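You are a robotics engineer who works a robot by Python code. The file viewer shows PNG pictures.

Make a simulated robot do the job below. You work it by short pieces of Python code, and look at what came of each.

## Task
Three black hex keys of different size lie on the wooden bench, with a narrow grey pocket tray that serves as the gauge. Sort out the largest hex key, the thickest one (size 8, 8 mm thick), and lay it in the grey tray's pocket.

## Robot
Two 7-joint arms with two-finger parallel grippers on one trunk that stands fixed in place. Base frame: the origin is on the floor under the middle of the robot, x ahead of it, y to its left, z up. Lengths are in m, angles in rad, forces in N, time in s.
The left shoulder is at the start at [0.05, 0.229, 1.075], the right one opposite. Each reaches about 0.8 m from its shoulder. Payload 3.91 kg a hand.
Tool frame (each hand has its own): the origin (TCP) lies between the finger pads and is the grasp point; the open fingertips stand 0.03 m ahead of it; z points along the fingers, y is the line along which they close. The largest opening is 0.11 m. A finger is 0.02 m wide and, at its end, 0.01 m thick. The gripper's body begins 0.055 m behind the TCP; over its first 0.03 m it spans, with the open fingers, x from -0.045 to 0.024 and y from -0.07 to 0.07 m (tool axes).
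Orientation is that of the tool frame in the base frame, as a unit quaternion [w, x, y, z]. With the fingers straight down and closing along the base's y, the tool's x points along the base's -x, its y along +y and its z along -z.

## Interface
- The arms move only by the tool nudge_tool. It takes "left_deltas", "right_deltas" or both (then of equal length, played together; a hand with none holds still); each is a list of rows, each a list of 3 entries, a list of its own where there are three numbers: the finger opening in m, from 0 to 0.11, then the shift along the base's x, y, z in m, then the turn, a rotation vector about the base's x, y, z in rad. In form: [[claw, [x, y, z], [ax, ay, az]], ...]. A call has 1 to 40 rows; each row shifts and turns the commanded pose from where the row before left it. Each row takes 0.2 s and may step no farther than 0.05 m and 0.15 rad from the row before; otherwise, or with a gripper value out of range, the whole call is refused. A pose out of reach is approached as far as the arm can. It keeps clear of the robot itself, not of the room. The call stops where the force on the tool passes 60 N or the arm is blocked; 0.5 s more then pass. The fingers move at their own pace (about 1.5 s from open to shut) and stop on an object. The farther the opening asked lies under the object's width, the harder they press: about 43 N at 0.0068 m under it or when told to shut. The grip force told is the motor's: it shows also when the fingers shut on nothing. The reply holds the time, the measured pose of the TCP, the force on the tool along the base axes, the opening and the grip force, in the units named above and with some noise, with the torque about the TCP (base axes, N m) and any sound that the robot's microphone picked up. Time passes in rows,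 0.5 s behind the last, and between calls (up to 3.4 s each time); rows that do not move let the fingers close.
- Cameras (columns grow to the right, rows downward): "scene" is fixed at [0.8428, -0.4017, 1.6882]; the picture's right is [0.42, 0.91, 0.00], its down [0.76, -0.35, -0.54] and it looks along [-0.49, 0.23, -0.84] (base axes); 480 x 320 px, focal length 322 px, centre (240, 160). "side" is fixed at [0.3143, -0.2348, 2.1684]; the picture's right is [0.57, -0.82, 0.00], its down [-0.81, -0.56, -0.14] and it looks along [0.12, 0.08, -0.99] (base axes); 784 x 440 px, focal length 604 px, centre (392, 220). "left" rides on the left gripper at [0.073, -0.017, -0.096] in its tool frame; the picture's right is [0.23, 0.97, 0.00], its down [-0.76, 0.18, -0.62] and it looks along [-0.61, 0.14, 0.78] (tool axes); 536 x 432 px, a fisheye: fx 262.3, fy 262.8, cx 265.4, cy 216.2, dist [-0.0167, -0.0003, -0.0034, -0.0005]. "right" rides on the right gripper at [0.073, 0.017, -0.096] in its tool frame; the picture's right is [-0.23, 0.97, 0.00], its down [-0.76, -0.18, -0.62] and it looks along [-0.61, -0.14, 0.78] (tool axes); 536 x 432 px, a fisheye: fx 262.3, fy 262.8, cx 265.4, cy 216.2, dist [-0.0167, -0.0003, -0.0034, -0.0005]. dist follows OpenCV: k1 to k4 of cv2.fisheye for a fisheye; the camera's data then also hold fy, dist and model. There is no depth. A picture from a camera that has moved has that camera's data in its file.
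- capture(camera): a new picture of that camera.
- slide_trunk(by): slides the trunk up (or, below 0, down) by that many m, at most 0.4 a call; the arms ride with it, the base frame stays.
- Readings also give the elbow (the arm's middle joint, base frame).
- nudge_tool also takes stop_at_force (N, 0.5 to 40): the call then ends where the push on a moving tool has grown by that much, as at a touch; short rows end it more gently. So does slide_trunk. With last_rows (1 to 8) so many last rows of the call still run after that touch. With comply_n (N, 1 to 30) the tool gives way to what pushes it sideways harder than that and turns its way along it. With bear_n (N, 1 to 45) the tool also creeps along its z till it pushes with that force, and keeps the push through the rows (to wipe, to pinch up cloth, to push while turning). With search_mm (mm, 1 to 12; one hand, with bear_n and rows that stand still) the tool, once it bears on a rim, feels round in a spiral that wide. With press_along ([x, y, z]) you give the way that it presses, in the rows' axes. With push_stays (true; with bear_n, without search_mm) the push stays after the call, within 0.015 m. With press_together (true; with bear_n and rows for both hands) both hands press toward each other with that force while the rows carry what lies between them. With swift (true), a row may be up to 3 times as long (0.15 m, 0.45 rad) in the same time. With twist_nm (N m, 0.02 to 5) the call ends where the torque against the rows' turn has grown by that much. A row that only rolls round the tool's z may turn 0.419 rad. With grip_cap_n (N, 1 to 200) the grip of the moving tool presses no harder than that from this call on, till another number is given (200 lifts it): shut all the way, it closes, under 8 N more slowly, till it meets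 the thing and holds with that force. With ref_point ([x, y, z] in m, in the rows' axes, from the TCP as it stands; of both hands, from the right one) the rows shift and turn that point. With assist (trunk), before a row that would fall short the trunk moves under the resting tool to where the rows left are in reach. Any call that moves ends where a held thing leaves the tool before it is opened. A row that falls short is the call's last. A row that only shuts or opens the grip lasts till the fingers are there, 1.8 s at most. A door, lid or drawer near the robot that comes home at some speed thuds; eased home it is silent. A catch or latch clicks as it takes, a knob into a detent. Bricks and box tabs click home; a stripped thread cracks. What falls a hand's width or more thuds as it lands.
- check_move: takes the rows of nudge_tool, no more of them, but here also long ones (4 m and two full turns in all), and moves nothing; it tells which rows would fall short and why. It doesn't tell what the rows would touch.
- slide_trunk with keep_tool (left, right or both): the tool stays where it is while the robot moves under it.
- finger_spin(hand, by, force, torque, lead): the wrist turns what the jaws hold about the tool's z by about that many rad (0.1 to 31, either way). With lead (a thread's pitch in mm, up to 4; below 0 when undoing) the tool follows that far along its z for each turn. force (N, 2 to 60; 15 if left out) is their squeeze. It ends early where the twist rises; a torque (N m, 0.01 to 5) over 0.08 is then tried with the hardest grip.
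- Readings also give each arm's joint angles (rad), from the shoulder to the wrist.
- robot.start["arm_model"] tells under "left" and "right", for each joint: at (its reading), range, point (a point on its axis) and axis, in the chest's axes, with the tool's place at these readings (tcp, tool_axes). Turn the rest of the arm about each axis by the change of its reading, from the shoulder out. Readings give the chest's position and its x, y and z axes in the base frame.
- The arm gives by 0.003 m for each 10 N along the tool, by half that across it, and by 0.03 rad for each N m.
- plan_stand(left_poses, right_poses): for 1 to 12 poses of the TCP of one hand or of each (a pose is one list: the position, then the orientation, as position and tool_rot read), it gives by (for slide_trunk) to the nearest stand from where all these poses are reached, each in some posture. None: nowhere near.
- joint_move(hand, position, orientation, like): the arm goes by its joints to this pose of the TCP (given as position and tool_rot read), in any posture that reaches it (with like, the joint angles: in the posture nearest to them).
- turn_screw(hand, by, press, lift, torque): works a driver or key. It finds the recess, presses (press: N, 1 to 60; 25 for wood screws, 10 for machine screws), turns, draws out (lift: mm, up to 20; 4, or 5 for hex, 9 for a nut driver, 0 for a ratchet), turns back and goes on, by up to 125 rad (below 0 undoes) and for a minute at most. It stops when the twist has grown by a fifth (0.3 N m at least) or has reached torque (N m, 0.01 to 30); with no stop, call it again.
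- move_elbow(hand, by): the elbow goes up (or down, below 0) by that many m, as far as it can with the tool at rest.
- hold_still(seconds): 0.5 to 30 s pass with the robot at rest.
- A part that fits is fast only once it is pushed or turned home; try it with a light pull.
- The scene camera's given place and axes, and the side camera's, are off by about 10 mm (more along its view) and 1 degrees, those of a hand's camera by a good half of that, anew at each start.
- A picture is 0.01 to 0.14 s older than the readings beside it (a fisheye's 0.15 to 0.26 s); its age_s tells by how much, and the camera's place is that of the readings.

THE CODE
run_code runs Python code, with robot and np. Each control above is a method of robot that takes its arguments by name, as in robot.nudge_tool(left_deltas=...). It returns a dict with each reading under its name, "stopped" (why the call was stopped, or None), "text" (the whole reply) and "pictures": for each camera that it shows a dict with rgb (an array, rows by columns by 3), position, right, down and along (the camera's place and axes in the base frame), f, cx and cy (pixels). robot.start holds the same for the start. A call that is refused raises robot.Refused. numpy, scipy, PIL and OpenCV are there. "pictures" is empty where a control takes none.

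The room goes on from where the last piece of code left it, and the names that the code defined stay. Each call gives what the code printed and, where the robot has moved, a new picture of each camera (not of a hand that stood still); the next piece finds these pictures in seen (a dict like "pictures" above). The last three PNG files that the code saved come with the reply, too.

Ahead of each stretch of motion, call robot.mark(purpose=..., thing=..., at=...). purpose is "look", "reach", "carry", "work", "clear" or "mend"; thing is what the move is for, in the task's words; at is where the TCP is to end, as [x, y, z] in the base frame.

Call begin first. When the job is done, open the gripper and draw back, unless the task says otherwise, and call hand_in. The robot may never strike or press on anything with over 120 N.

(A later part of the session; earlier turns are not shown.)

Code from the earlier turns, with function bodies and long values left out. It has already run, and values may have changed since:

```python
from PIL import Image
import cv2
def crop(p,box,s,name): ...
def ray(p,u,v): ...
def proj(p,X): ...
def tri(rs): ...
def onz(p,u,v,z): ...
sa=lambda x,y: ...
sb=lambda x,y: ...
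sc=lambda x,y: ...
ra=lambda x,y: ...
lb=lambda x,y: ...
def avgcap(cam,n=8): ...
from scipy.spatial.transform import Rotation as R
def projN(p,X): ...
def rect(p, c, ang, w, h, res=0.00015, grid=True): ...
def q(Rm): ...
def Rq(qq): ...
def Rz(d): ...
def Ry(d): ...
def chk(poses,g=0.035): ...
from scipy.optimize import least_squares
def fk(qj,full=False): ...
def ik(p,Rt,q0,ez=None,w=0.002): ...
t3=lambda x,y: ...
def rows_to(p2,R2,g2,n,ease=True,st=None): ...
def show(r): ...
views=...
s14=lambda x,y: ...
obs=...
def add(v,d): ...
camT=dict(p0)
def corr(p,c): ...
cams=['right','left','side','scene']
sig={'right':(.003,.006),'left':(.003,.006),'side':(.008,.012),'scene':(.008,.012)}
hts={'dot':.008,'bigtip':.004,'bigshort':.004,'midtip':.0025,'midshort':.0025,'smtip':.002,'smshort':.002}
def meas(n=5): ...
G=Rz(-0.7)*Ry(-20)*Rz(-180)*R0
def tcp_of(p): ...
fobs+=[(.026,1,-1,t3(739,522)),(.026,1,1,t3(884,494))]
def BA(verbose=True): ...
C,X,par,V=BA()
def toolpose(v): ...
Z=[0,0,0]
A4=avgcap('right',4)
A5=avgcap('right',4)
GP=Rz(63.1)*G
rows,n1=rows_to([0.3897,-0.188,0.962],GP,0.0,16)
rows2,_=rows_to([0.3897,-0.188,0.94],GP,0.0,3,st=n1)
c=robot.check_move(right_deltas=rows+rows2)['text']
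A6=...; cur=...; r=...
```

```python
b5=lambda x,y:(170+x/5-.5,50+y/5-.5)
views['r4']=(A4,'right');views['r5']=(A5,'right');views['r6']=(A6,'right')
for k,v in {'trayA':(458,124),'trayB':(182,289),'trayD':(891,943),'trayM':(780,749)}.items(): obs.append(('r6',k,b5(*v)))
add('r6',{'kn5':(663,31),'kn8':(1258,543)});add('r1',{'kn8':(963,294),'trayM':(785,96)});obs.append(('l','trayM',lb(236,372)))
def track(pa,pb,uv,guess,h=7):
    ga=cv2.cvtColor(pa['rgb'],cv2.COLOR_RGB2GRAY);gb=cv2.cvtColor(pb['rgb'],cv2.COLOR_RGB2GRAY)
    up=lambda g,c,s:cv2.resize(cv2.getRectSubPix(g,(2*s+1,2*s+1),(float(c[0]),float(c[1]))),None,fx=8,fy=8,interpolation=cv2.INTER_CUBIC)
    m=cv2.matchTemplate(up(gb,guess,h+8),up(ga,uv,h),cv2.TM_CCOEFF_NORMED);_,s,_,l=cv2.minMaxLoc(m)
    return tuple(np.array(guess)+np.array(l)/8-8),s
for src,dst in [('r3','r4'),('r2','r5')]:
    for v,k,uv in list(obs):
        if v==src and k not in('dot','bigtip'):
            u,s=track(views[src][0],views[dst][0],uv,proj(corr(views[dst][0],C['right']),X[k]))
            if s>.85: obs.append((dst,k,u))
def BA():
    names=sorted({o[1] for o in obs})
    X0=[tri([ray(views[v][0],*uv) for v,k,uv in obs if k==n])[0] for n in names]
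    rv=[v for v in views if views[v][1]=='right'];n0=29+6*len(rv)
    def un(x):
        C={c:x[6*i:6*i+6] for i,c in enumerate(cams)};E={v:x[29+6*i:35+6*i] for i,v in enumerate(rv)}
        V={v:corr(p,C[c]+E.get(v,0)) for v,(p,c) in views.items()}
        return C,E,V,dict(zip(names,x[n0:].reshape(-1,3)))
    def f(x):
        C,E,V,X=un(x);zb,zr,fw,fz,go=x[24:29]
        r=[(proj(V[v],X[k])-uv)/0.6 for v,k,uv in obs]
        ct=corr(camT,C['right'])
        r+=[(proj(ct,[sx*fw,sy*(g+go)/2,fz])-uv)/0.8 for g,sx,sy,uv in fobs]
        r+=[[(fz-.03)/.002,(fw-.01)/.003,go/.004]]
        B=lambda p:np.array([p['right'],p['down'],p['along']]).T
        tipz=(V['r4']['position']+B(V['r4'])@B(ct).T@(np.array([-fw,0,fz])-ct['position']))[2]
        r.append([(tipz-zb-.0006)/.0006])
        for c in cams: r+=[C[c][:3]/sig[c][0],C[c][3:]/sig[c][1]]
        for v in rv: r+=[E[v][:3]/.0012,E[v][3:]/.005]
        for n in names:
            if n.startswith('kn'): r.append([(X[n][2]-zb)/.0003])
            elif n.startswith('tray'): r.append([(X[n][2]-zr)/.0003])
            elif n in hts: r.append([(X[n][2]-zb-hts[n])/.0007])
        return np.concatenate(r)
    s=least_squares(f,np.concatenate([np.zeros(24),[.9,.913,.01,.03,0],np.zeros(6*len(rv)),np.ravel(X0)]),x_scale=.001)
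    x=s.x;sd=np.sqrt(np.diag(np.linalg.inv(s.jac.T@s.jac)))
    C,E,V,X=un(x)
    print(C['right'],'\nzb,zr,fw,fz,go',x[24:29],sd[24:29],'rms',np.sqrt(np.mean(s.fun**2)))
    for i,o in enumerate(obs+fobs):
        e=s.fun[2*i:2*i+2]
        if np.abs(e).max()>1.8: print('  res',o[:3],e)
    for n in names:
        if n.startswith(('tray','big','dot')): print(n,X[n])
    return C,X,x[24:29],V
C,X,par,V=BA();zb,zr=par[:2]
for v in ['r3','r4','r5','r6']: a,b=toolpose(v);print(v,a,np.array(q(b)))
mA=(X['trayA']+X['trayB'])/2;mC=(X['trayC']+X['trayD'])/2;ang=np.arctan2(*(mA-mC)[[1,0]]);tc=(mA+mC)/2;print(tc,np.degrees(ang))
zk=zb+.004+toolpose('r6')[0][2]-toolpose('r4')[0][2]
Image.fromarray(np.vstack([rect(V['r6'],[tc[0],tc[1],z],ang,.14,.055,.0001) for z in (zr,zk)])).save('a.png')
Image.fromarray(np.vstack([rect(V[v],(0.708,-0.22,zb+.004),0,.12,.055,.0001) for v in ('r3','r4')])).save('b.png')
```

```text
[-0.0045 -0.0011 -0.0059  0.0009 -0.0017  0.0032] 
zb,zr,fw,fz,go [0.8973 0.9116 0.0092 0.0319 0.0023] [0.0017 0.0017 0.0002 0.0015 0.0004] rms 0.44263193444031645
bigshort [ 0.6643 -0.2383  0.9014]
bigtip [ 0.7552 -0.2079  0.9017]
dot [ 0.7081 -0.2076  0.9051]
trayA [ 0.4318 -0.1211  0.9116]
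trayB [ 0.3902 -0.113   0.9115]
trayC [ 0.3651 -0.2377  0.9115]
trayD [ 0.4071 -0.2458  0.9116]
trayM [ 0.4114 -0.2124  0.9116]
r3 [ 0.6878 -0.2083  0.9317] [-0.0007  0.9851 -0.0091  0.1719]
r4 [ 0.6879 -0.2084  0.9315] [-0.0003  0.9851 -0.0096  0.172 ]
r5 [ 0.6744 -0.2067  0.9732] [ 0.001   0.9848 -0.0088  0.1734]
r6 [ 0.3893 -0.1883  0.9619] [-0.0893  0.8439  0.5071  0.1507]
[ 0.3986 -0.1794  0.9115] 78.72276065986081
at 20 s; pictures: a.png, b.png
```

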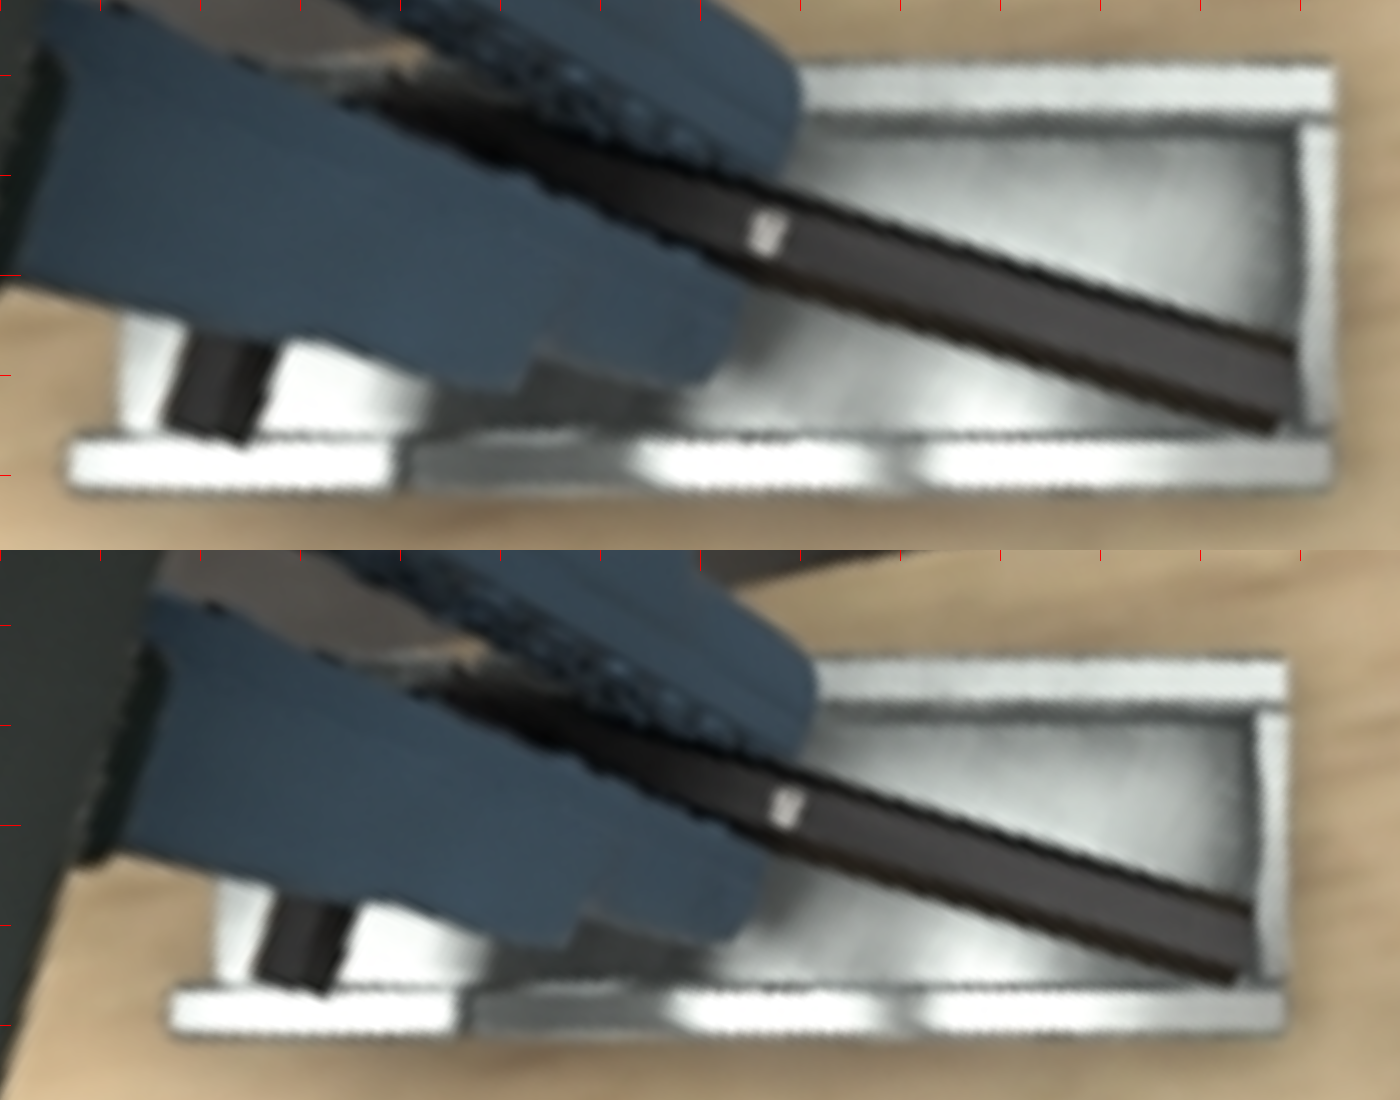

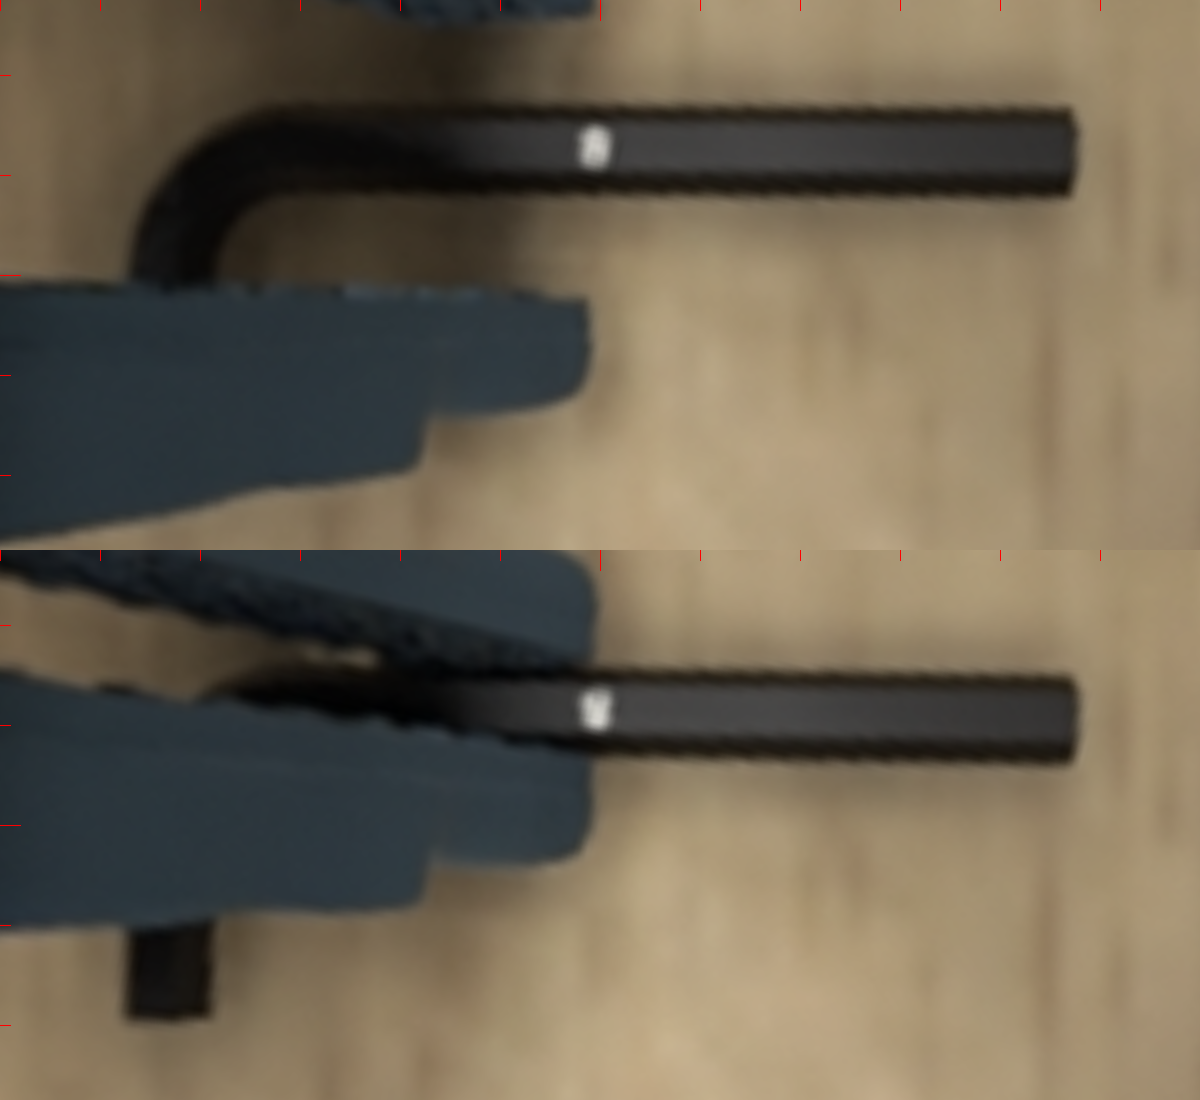

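```python
e=np.array([np.cos(ang),np.sin(ang),0]);nn=np.array([-e[1],e[0],0]);ez=np.array([0,0,1.])
tp6,tR6=toolpose('r6')
base=np.array([tc[0],tc[1],0])
L6=base+.0535*e-.0160*nn+zk*ez;S6=base-.0372*e-.0168*nn+zk*ez
Lt,St=tR6.inv().apply(L6-tp6),tR6.inv().apply(S6-tp6)
tp4,tR4=toolpose('r4')
px4=lambda x,y:np.array([.708+(x-600)*1e-4,-.22-(y-550-275)*1e-4,zb+.004])
Lt4,St4=tR4.inv().apply(px4(1072,766)-tp4),tR4.inv().apply(px4(212,1017)-tp4)
print(Lt,Lt4,St,St4)
tray=lambda Xw:np.array([(Xw-base)@e,(Xw-base)@nn,Xw[2]-zr])*1000
print(tray(tp6+tR6.apply(Lt4)),tray(tp6+tR6.apply(St4)),tray(L6),tray(S6))
dR=R.from_rotvec(e*np.radians(13))*Rz(-0.5)
mid=(L6+S6)/2
midT=base+(.00815+.001)*e-.0142*nn+(zr+.001)*ez
tpT=midT+dR.apply(tp6-mid)
print(tpT,tpT-tp6)
rows,n1=rows_to(cur['p']+tpT-tp6,dR*cur['R'],0.0,8)
print(robot.check_move(right_deltas=rows)['text'])
```

```text
[0.0534 0.0039 0.0518] [0.0532 0.0046 0.0513] [-0.0279  0.0307  0.022 ] [-0.0272  0.0313  0.0222]
[ 52.9416 -16.58    20.6114] [-36.6405 -17.5309  20.2283] [ 53.5    -16.      20.1522] [-37.2    -16.8     20.1522]
[ 0.3945 -0.1881  0.9474] [ 0.0052  0.0002 -0.0146]
every row is in reach
at 20 s; pictures: scene, side
```

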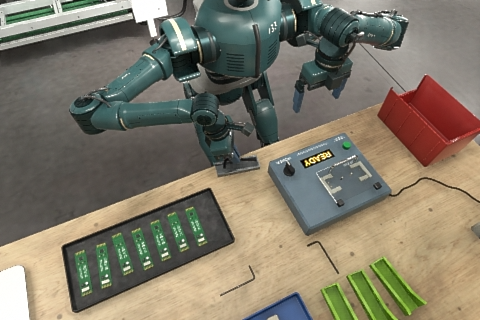

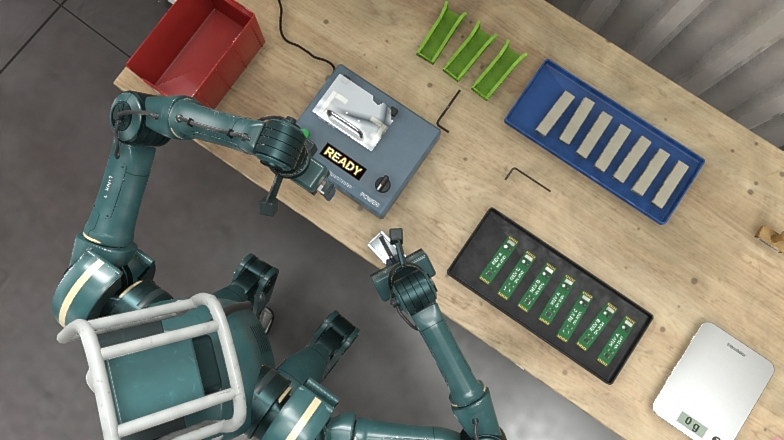

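```python
Lt=(Lt+Lt4)/2;St=(St+St4)/2
mid=tp6+tR6.apply((Lt+St)/2)
tpT=midT+dR.apply(tp6-mid)
rows,n1=rows_to(cur['p']+tpT-tp6,dR*cur['R'],0.0,8)
robot.mark(purpose='carry',thing='largest hex key',at=[0.396,-0.188,0.943])
r=robot.nudge_tool(right_deltas=rows,stop_at_force=3);show(r);cur=n1
A7=avgcap('right',6)
crop(A7,(170,50,380,320),5,'b.png')
```

```text
None [('t', 21.9), ('right_position', [0.3941, -0.1877, 0.9477]), ('right_tool_rot', [-0.165, 0.854, 0.49, 0.064]), ('right_contact_force', [0.8, -0.1, 0.2]), ('right_moment', [-0.02, 0.0, 0.01]), ('right_grip_width', 0.0077), ('right_finger_force', 24.9), ('right_joint angles', [1.541, 1.044, -1.368, 2.019, -1.271, 1.473, -0.052])]
right joints allow a turn about the tool's z of: [3.142, -2.967]
at 22 s; pictures: scene, right, side, b.png
```

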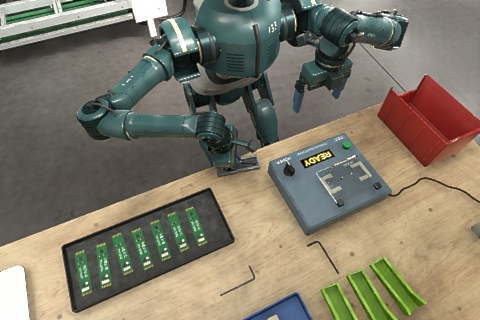

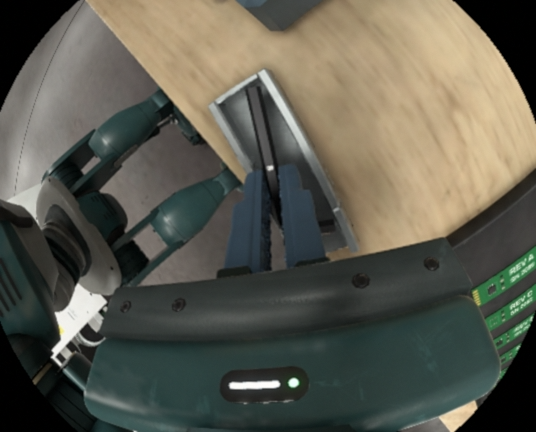

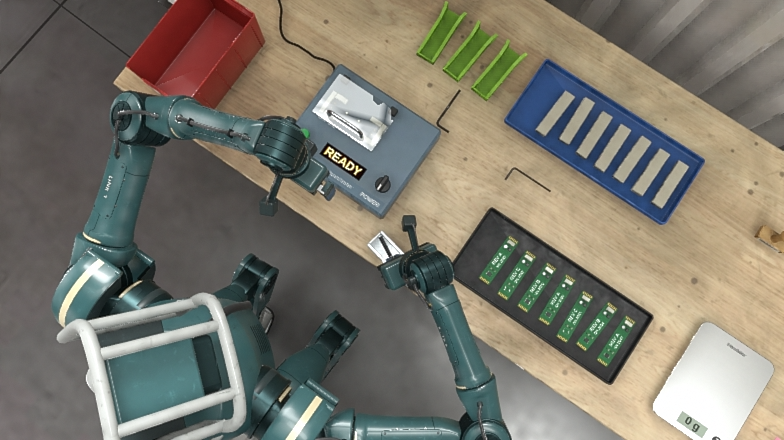

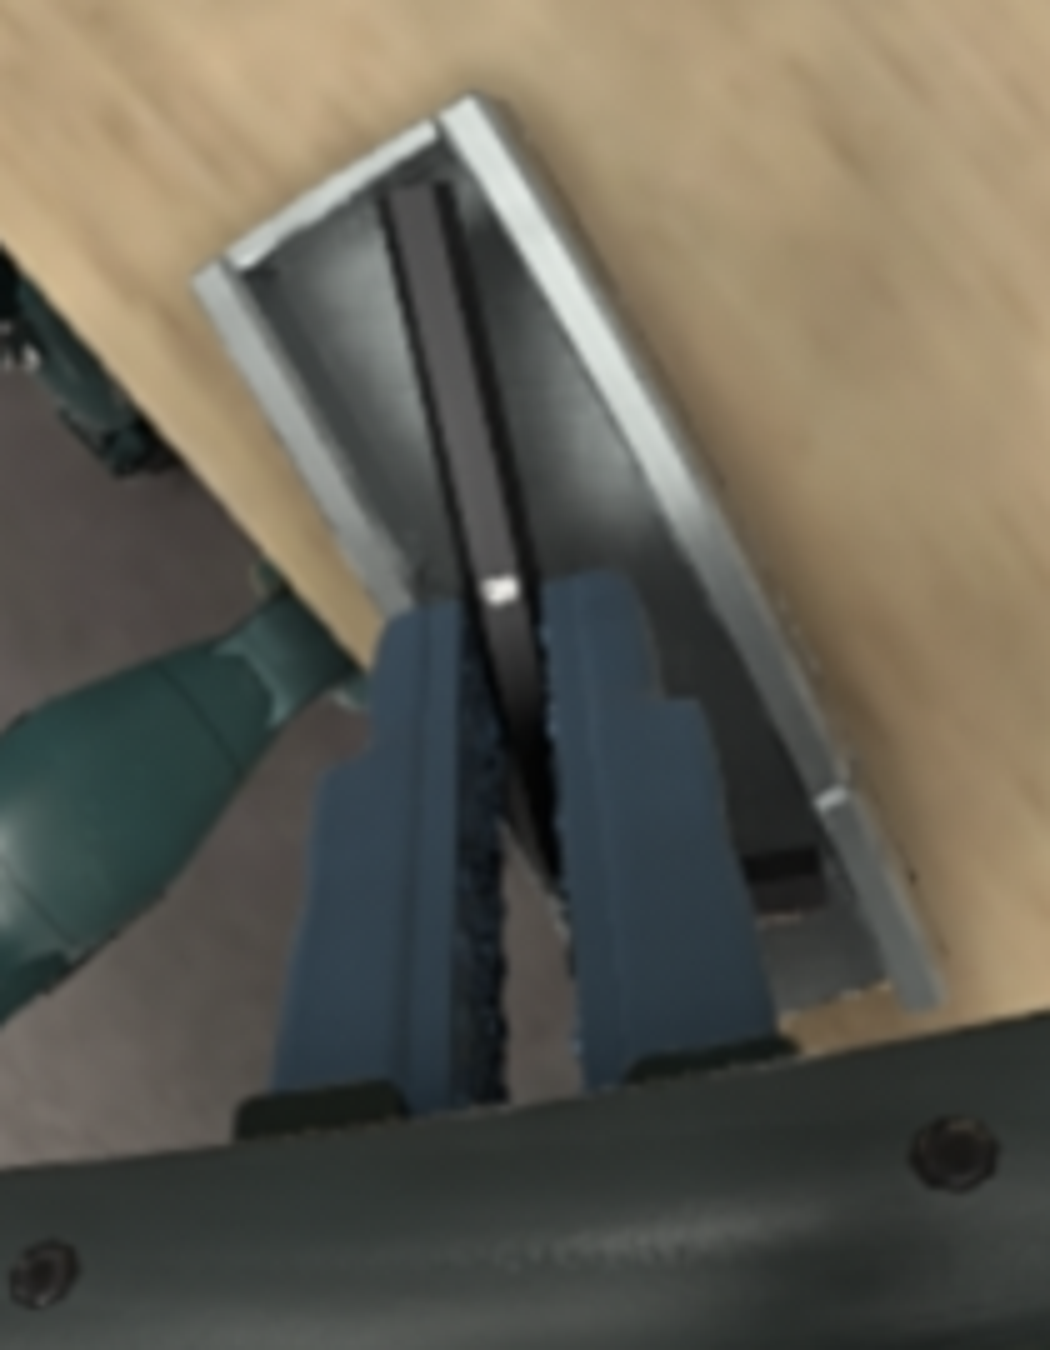

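```python
def refit(A,pts):
    def f(x):
        p=corr(A,C['right']+x)
        return np.concatenate([(proj(p,X[k])-b5(*v))/.4 for k,v in pts.items()]+[x[:3]/.0012,x[3:]/.005])
    s=least_squares(f,np.zeros(6),x_scale=.001);print(s.x,s.fun[:2*len(pts)])
    return corr(A,C['right']+s.x)
V['r7']=refit(A7,{'trayA':(473,91),'trayB':(188,278),'trayD':(947,1001),'trayM':(832,798)})
tp7,tR7=toolpose('r7');print(tp7,tray(tp7+tR7.apply(Lt)),tray(tp7+tR7.apply(St)))
for sx in(-1,1):
    for y in(-.014,-.0045,.0045,.014): print(sx,y,tray(tp7+tR7.apply([sx*par[2],y,par[3]])))
im=rect(V['r7'],[tc[0],tc[1],zr],ang,.14,.055,.0001)
im=(255*(im/255.)**.6).astype(np.uint8)
Image.fromarray(im).save('a.png')
```

```text
[-0.0002 -0.0005 -0.0009 -0.002   0.0037 -0.0006] [-0.5606 -0.3433  0.6342  0.6191 -0.0007  2.0573  0.0811 -2.1787]
[ 0.3945 -0.1869  0.9482] [ 55.3309 -13.6883   1.6153] [-34.8108 -14.4814   1.8387]
-1 -0.014 [-2.065  22.3847  7.1441]
-1 -0.0045 [-4.8164 13.52    5.1202]
-1 0.0045 [-7.4231  5.1219  3.2028]
-1 0.014 [-10.1745  -3.7429   1.1789]
1 -0.014 [14.5468 16.0977 12.0983]
1 -0.0045 [11.7953  7.2329 10.0744]
1 0.0045 [ 9.1887 -1.1652  8.157 ]
1 0.014 [  6.4372 -10.0299   6.1331]
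at 22 s; pictures: a.png
```

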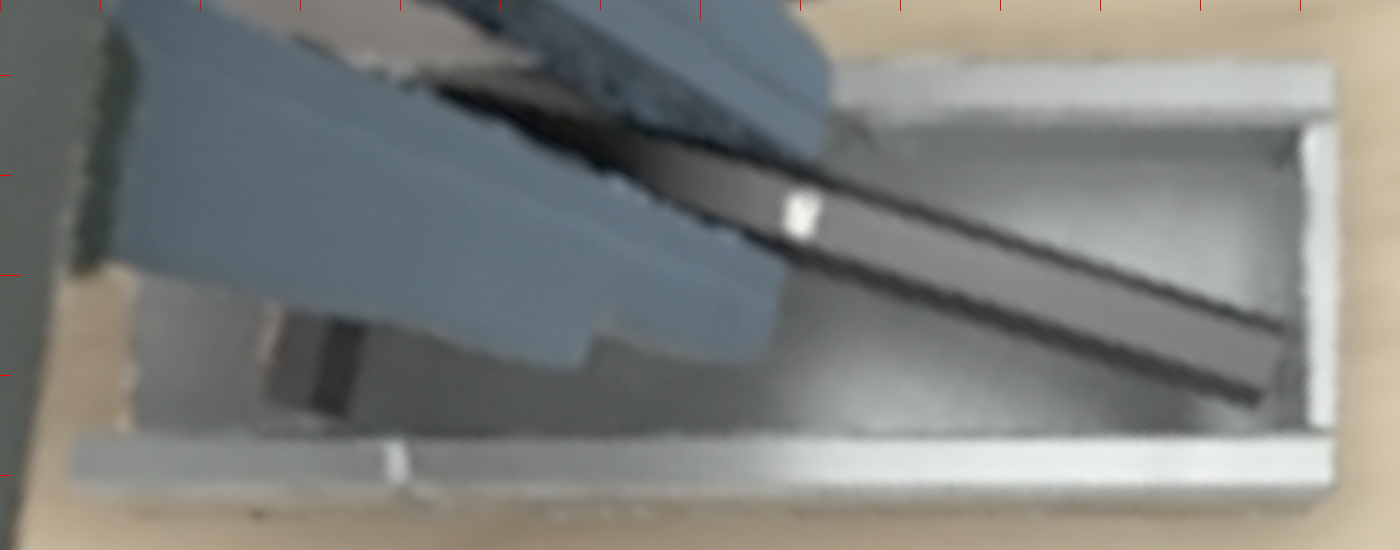

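```python
S7=tp7+tR7.apply(St);dR=Rz(-0.45)
tpT=S7-.0012*nn-.0053*ez+dR.apply(tp7-S7)
rows,n1=rows_to(cur['p']+tpT-tp7,dR*cur['R'],0.0,6,ease=False)
r=robot.nudge_tool(right_deltas=rows,stop_at_force=2.5);show(r);cur=n1
A8=avgcap('right',6)
pts={}
for k,v in {'trayA':(473,91),'trayB':(188,278),'trayD':(947,1001),'trayM':(832,798)}.items():
    u,s=track(A7,A8,b5(*v),proj(corr(A8,C['right']),X[k]),h=4);pts[k]=((u[0]+.5-170)*5,(u[1]+.5-50)*5);print(k,pts[k],s)
V['r8']=refit(A8,pts)
tp8,tR8=toolpose('r8');print(tp8,tray(tp8+tR8.apply(Lt)),tray(tp8+tR8.apply(St)),tray(tp8+tR8.apply([-par[2],-.008,par[3]])))
im=rect(V['r8'],[tc[0],tc[1],zr],ang,.14,.055,.0001)
Image.fromarray((255*(im/255.)**.6).astype(np.uint8)).save('a.png')
crop(A8,(170,50,380,320),5,'b.png')
```

```text
stopped in row 6 (right hand): the force on the tool changed by as much as was asked; the commanded pose now lies on the row's line, as far along as the tool got [('t', 23.8), ('right_position', [0.3946, -0.1879, 0.9434]), ('right_tool_rot', [-0.164, 0.856, 0.486, 0.065]), ('right_contact_force', [0.3, 0.2, 0.8]), ('right_moment', [-0.02, 0.0, 0.02]), ('right_grip_width', 0.0077), ('right_finger_force', 25.1), ('right_joint angles', [1.532, 1.045, -1.37, 2.019, -1.279, 1.464, -0.049])]
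right joints allow a turn about the tool's z of: [3.142, -2.967]
stopped in row 6 (right hand): the force on the tool changed by as much as was asked; the commanded pose now lies on the row's line, as far along as the tool got
trayA (np.float64(451.9538162017153), np.float64(91.77794563970437)) 0.987395167350769
trayB (np.float64(171.64658979128106), np.float64(284.68168227509125)) 0.931546151638031
trayD (np.float64(969.6855912938329), np.float64(994.2984914948033)) 0.9080908894538879
trayM (np.float64(828.5343194899676), np.float64(825.1677418090219)) 0.5096526741981506
[-0.0009 -0.0003 -0.0003 -0.0094 -0.0006  0.0127] [  0.735   -0.4427  -0.3432   3.194   -5.4505   9.6445   4.7704 -11.4759]
[ 0.3944 -0.1861  0.9447] [ 55.4385 -14.5396  -2.5726] [-34.6944 -13.5039  -1.4731] [-3.0189 17.1053  2.4143]
at 24 s; pictures: scene, right, side, a.png, b.png
```

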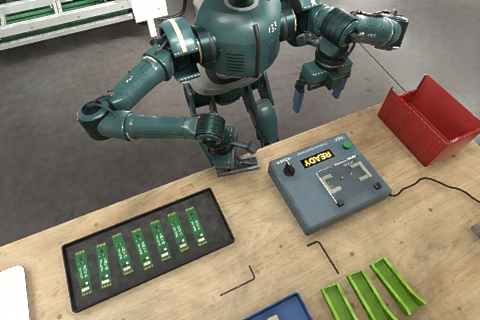

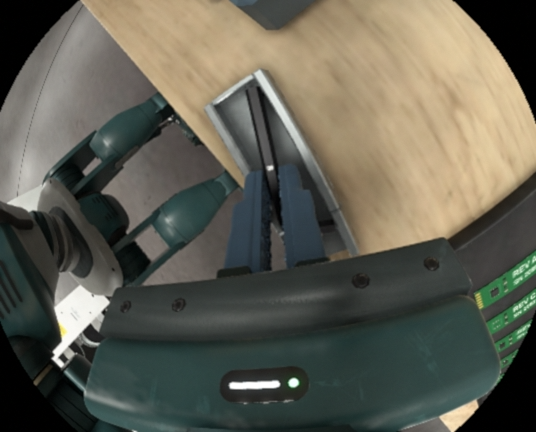

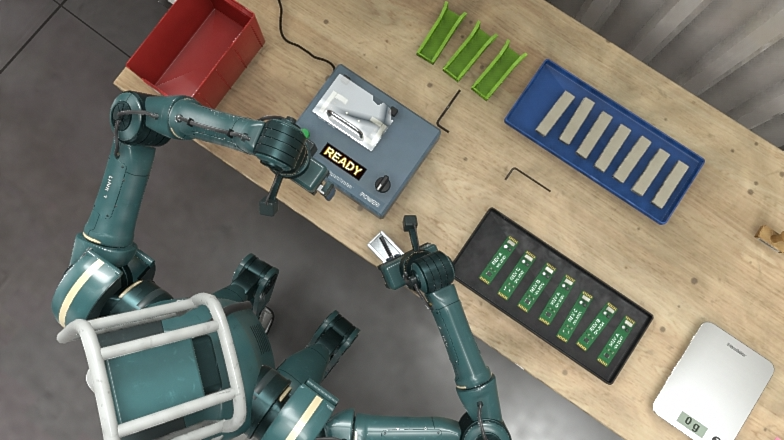

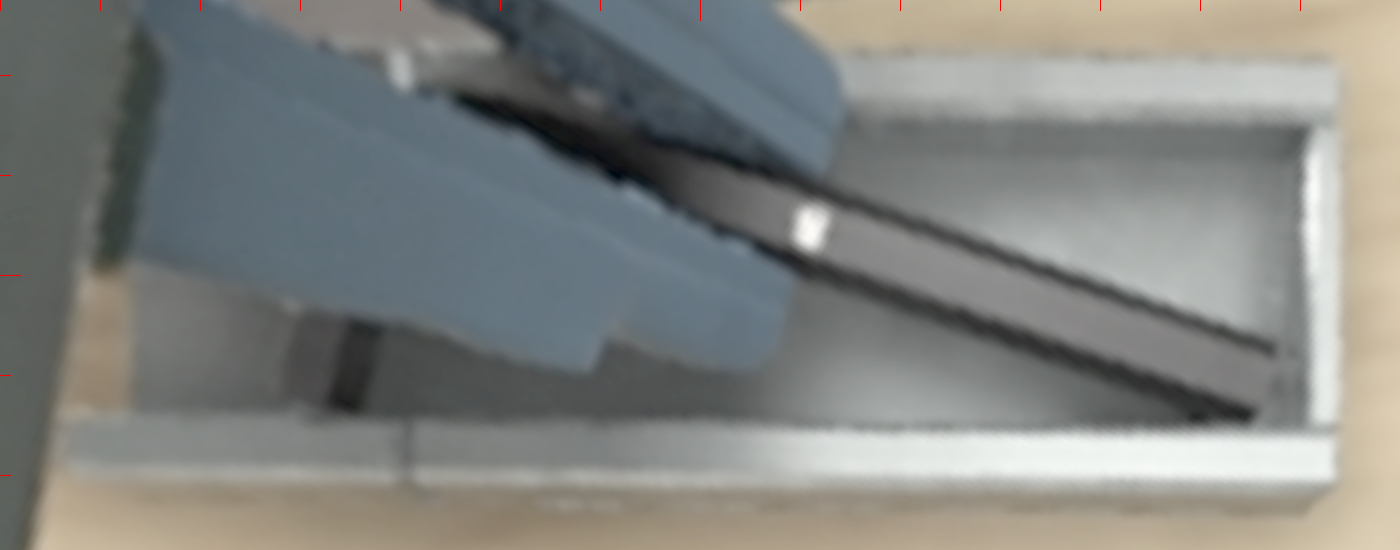

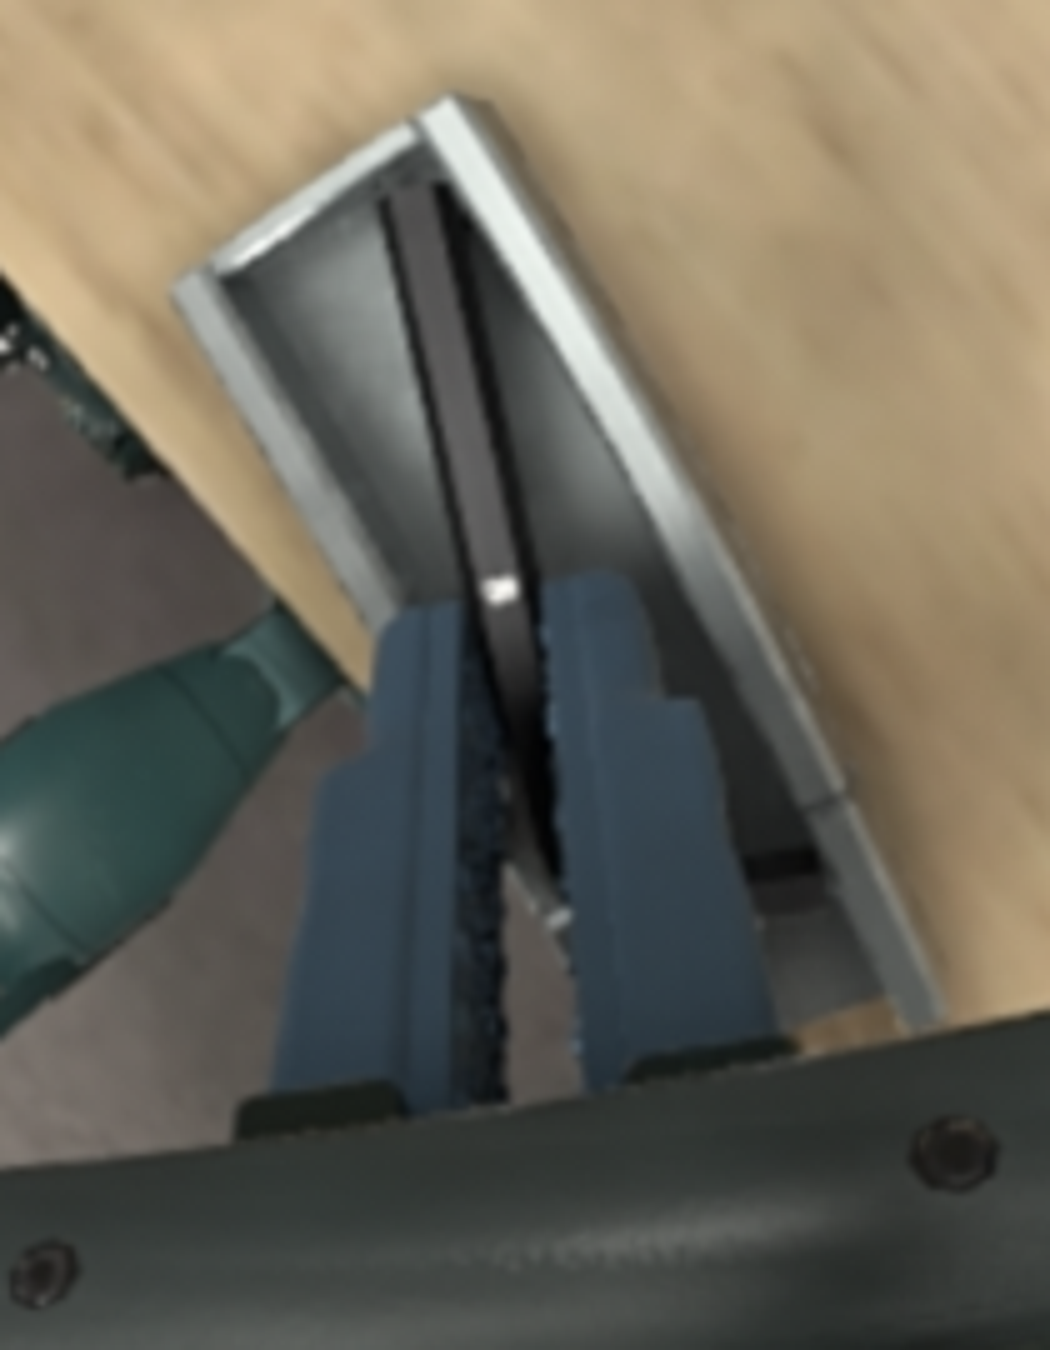

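```python
V['r8']=refit(A8,{'trayA':(452,92),'trayB':(169,287),'trayM':(825,806)})
tp8,tR8=toolpose('r8');print(tp8,tray(tp8+tR8.apply(Lt)),tray(tp8+tR8.apply(St)),tray(tp8+tR8.apply([-par[2],-.008,par[3]])))
im=rect(V['r8'],[tc[0],tc[1],zr],ang,.14,.055,.0001)
Image.fromarray((255*(im/255.)**.6).astype(np.uint8)).save('a.png')
```

```text
[ 0.0002  0.001  -0.0006 -0.0025  0.0016 -0.0026] [-0.118  -0.1181 -0.1476  0.2292  0.3366  0.0509]
[ 0.3954 -0.1872  0.9446] [ 55.1569 -15.0209  -1.8619] [-34.9886 -15.0964  -1.8087] [-3.7402 15.9069  2.3982]
at 24 s; pictures: a.png
```

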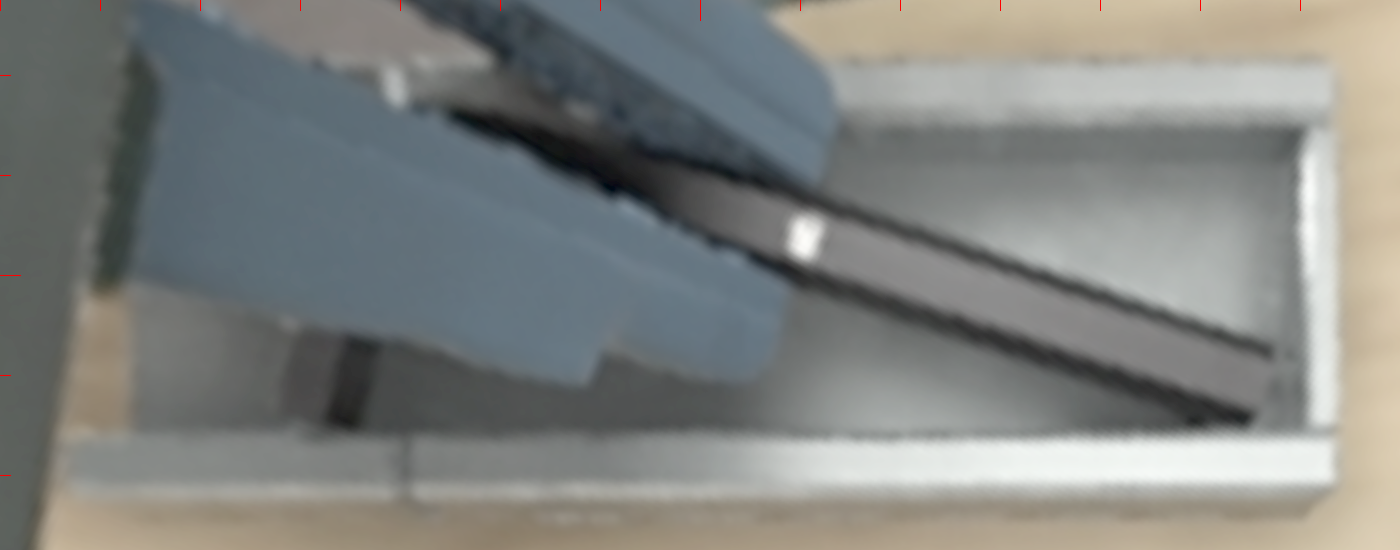

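```python
robot.mark(purpose='clear',thing='largest hex key',at=[0.395,-0.188,0.9434])
r=robot.nudge_tool(right_deltas=[[0.0,(-.0006*nn).tolist(),Z],[0.0,Z,Z],[0.016,Z,Z]]);show(r)
A9=avgcap('right',6)
crop(A9,(170,50,380,320),5,'b.png')
V['r9']=dict(V['r8']);V['r9']['rgb']=A9['rgb']
im=rect(V['r9'],[tc[0],tc[1],zr],ang,.14,.055,.0001)
Image.fromarray((255*(im/255.)**.6).astype(np.uint8)).save('a.png')
```

```text
None [('t', 24.7), ('right_position', [0.3945, -0.1878, 0.9434]), ('right_tool_rot', [-0.164, 0.856, 0.486, 0.065]), ('right_contact_force', [-0.6, 0.1, 0.5]), ('right_moment', [0.01, 0.04, -0.01]), ('right_grip_width', 0.0159), ('right_finger_force', 0.1), ('right_joint angles', [1.532, 1.044, -1.37, 2.021, -1.279, 1.464, -0.049])]
right joints allow a turn about the tool's z of: [3.142, -2.967]
at 25 s; pictures: scene, right, side, b.png, a.png
```

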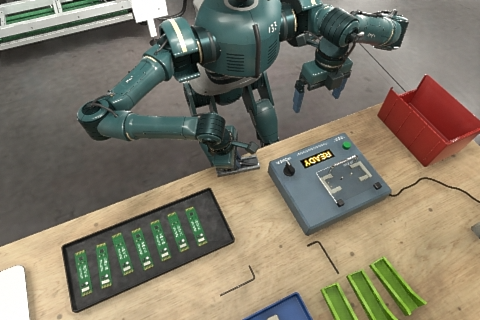

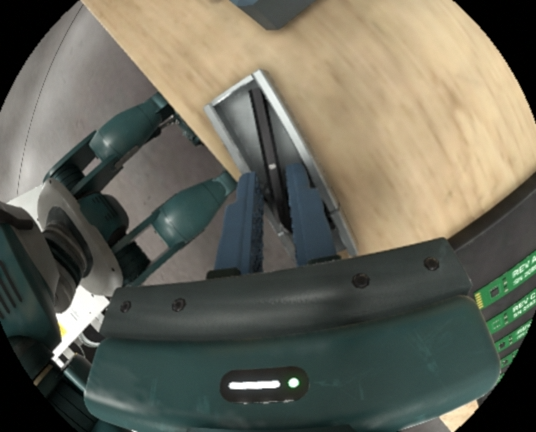

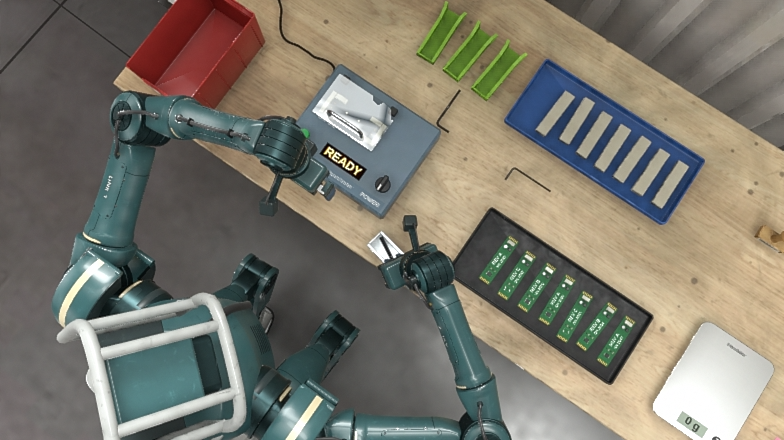

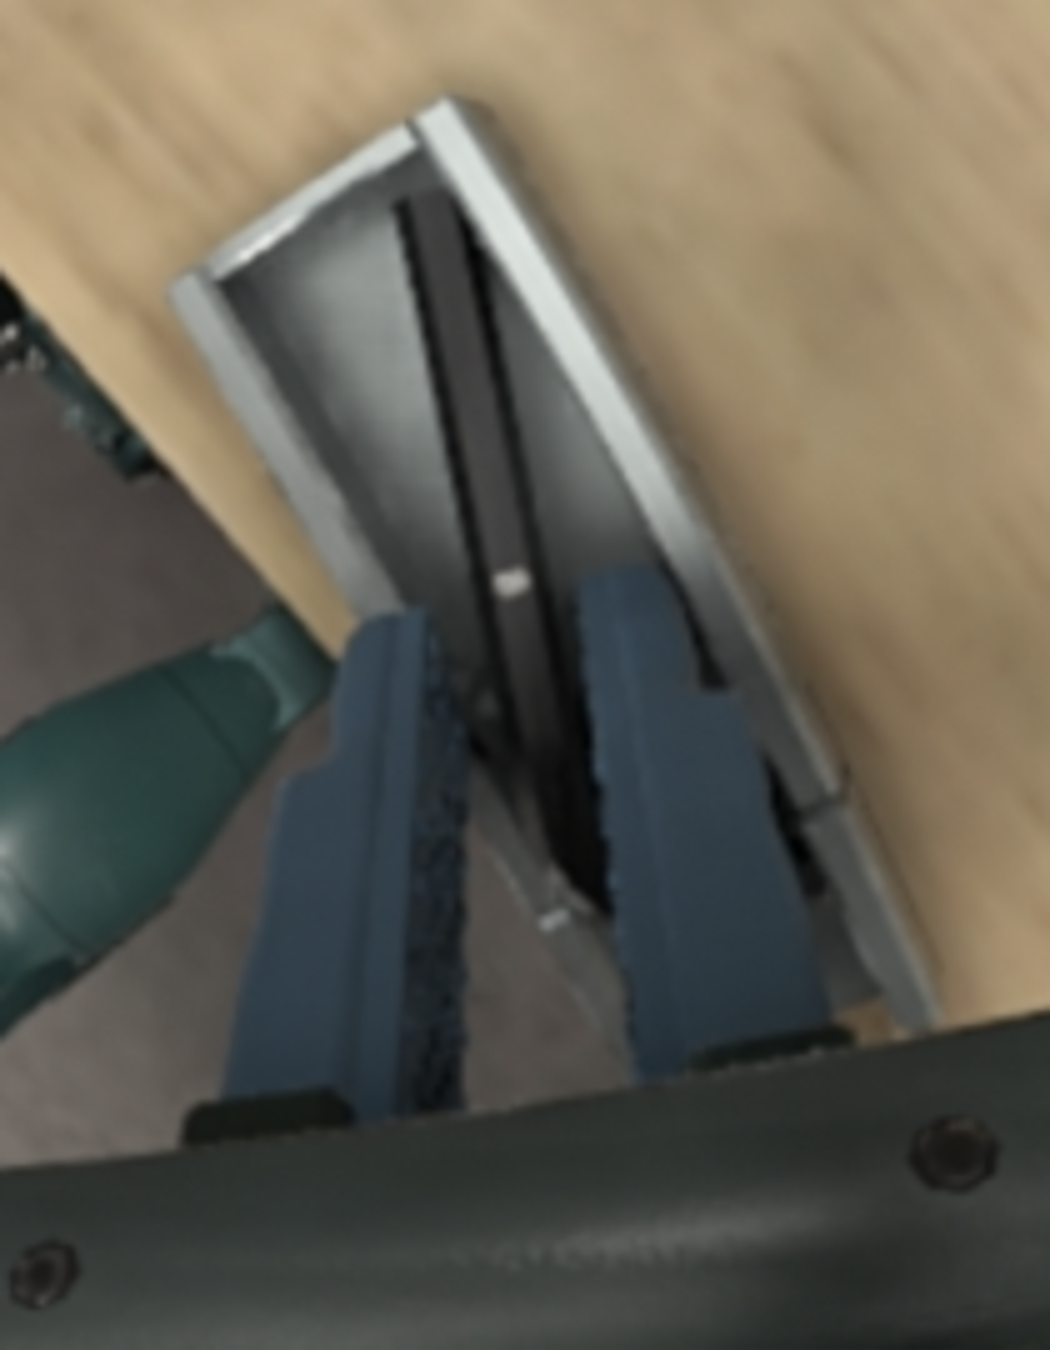

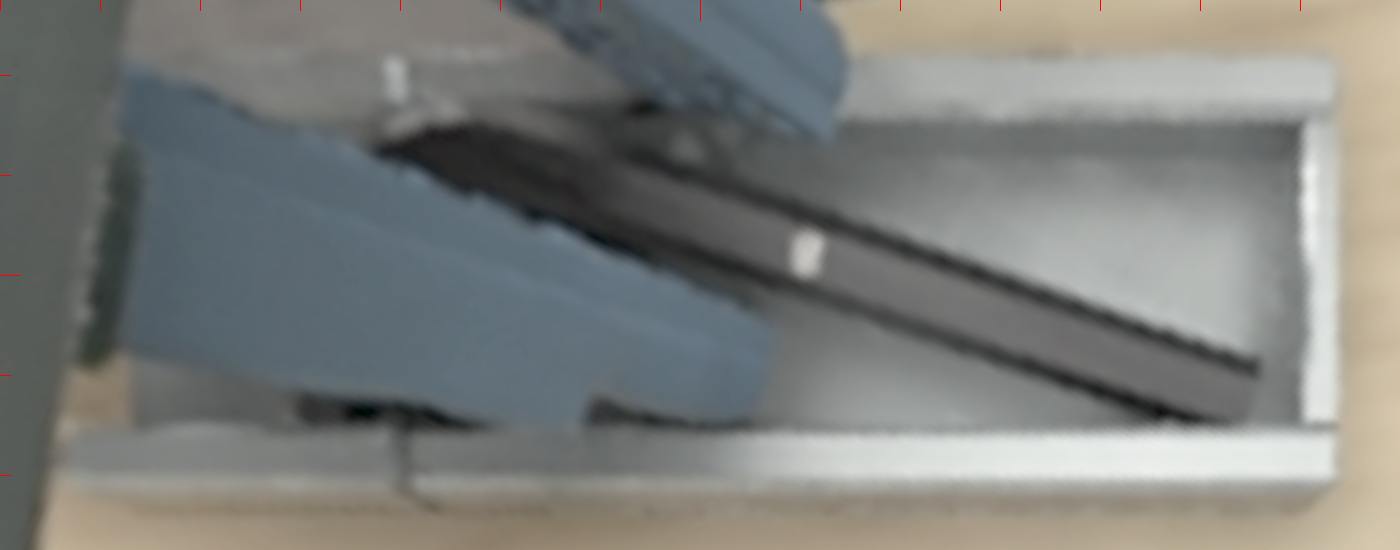

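```python
V['r9']=refit(A9,{'trayA':(449,94),'trayB':(167,289),'trayM':(822,808)})
tp9,tR9=toolpose('r9');Ft=np.array([-par[2],.009,par[3]])
F9=tp9+tR9.apply(Ft);print(tray(F9))
dR=R.from_rotvec(-e*np.radians(7))
FT=base-.018*e+.013*nn+(zr+.011)*ez
tpT=FT+dR.apply(tp9-F9);d=tpT-tp9;print(d)
rv=dR.as_rotvec()
fz=[.25,.3,.25,.15,.05,0];fx=[0,.05,.15,.3,.3,.2]
rows=[[0.016,[d[0]*a,d[1]*a,d[2]*b],(rv*a).tolist()] for a,b in zip(fx,fz)]
robot.mark(purpose='reach',thing='largest hex key',at=tpT.tolist())
r=robot.nudge_tool(right_deltas=rows,stop_at_force=4);show(r)
cur={'p':np.array(r['right_position']),'R':dR*cur['R'],'g':.016}
A10=avgcap('right',6)
im=np.array(Image.fromarray(A10['rgb']).crop((170,50,380,320)).resize((1050,1350),Image.BICUBIC))
Image.fromarray((255*(im/255.)**.7).astype(np.uint8)).save('b.png')
```

```text
[ 0.0006  0.0009 -0.0007 -0.0021  0.0021 -0.0026] [ 0.0691 -0.054  -0.3539  0.2259  0.3957 -0.027 ]
[-8.7301 -0.3075 -1.3519]
[-0.019  -0.0057  0.0119]
None [('t', 26.4), ('right_position', [0.3767, -0.1935, 0.956]), ('right_tool_rot', [-0.125, 0.853, 0.496, 0.109]), ('right_contact_force', [-0.8, 0.0, -0.5]), ('right_moment', [-0.03, -0.01, -0.01]), ('right_grip_width', 0.0159), ('right_finger_force', 0.0), ('right_joint angles', [1.557, 1.126, -1.342, 2.168, -1.347, 1.435, 0.002])]
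right joints allow a turn about the tool's z of: [2.967, -2.967]
at 26 s; pictures: scene, right, side, b.png
```

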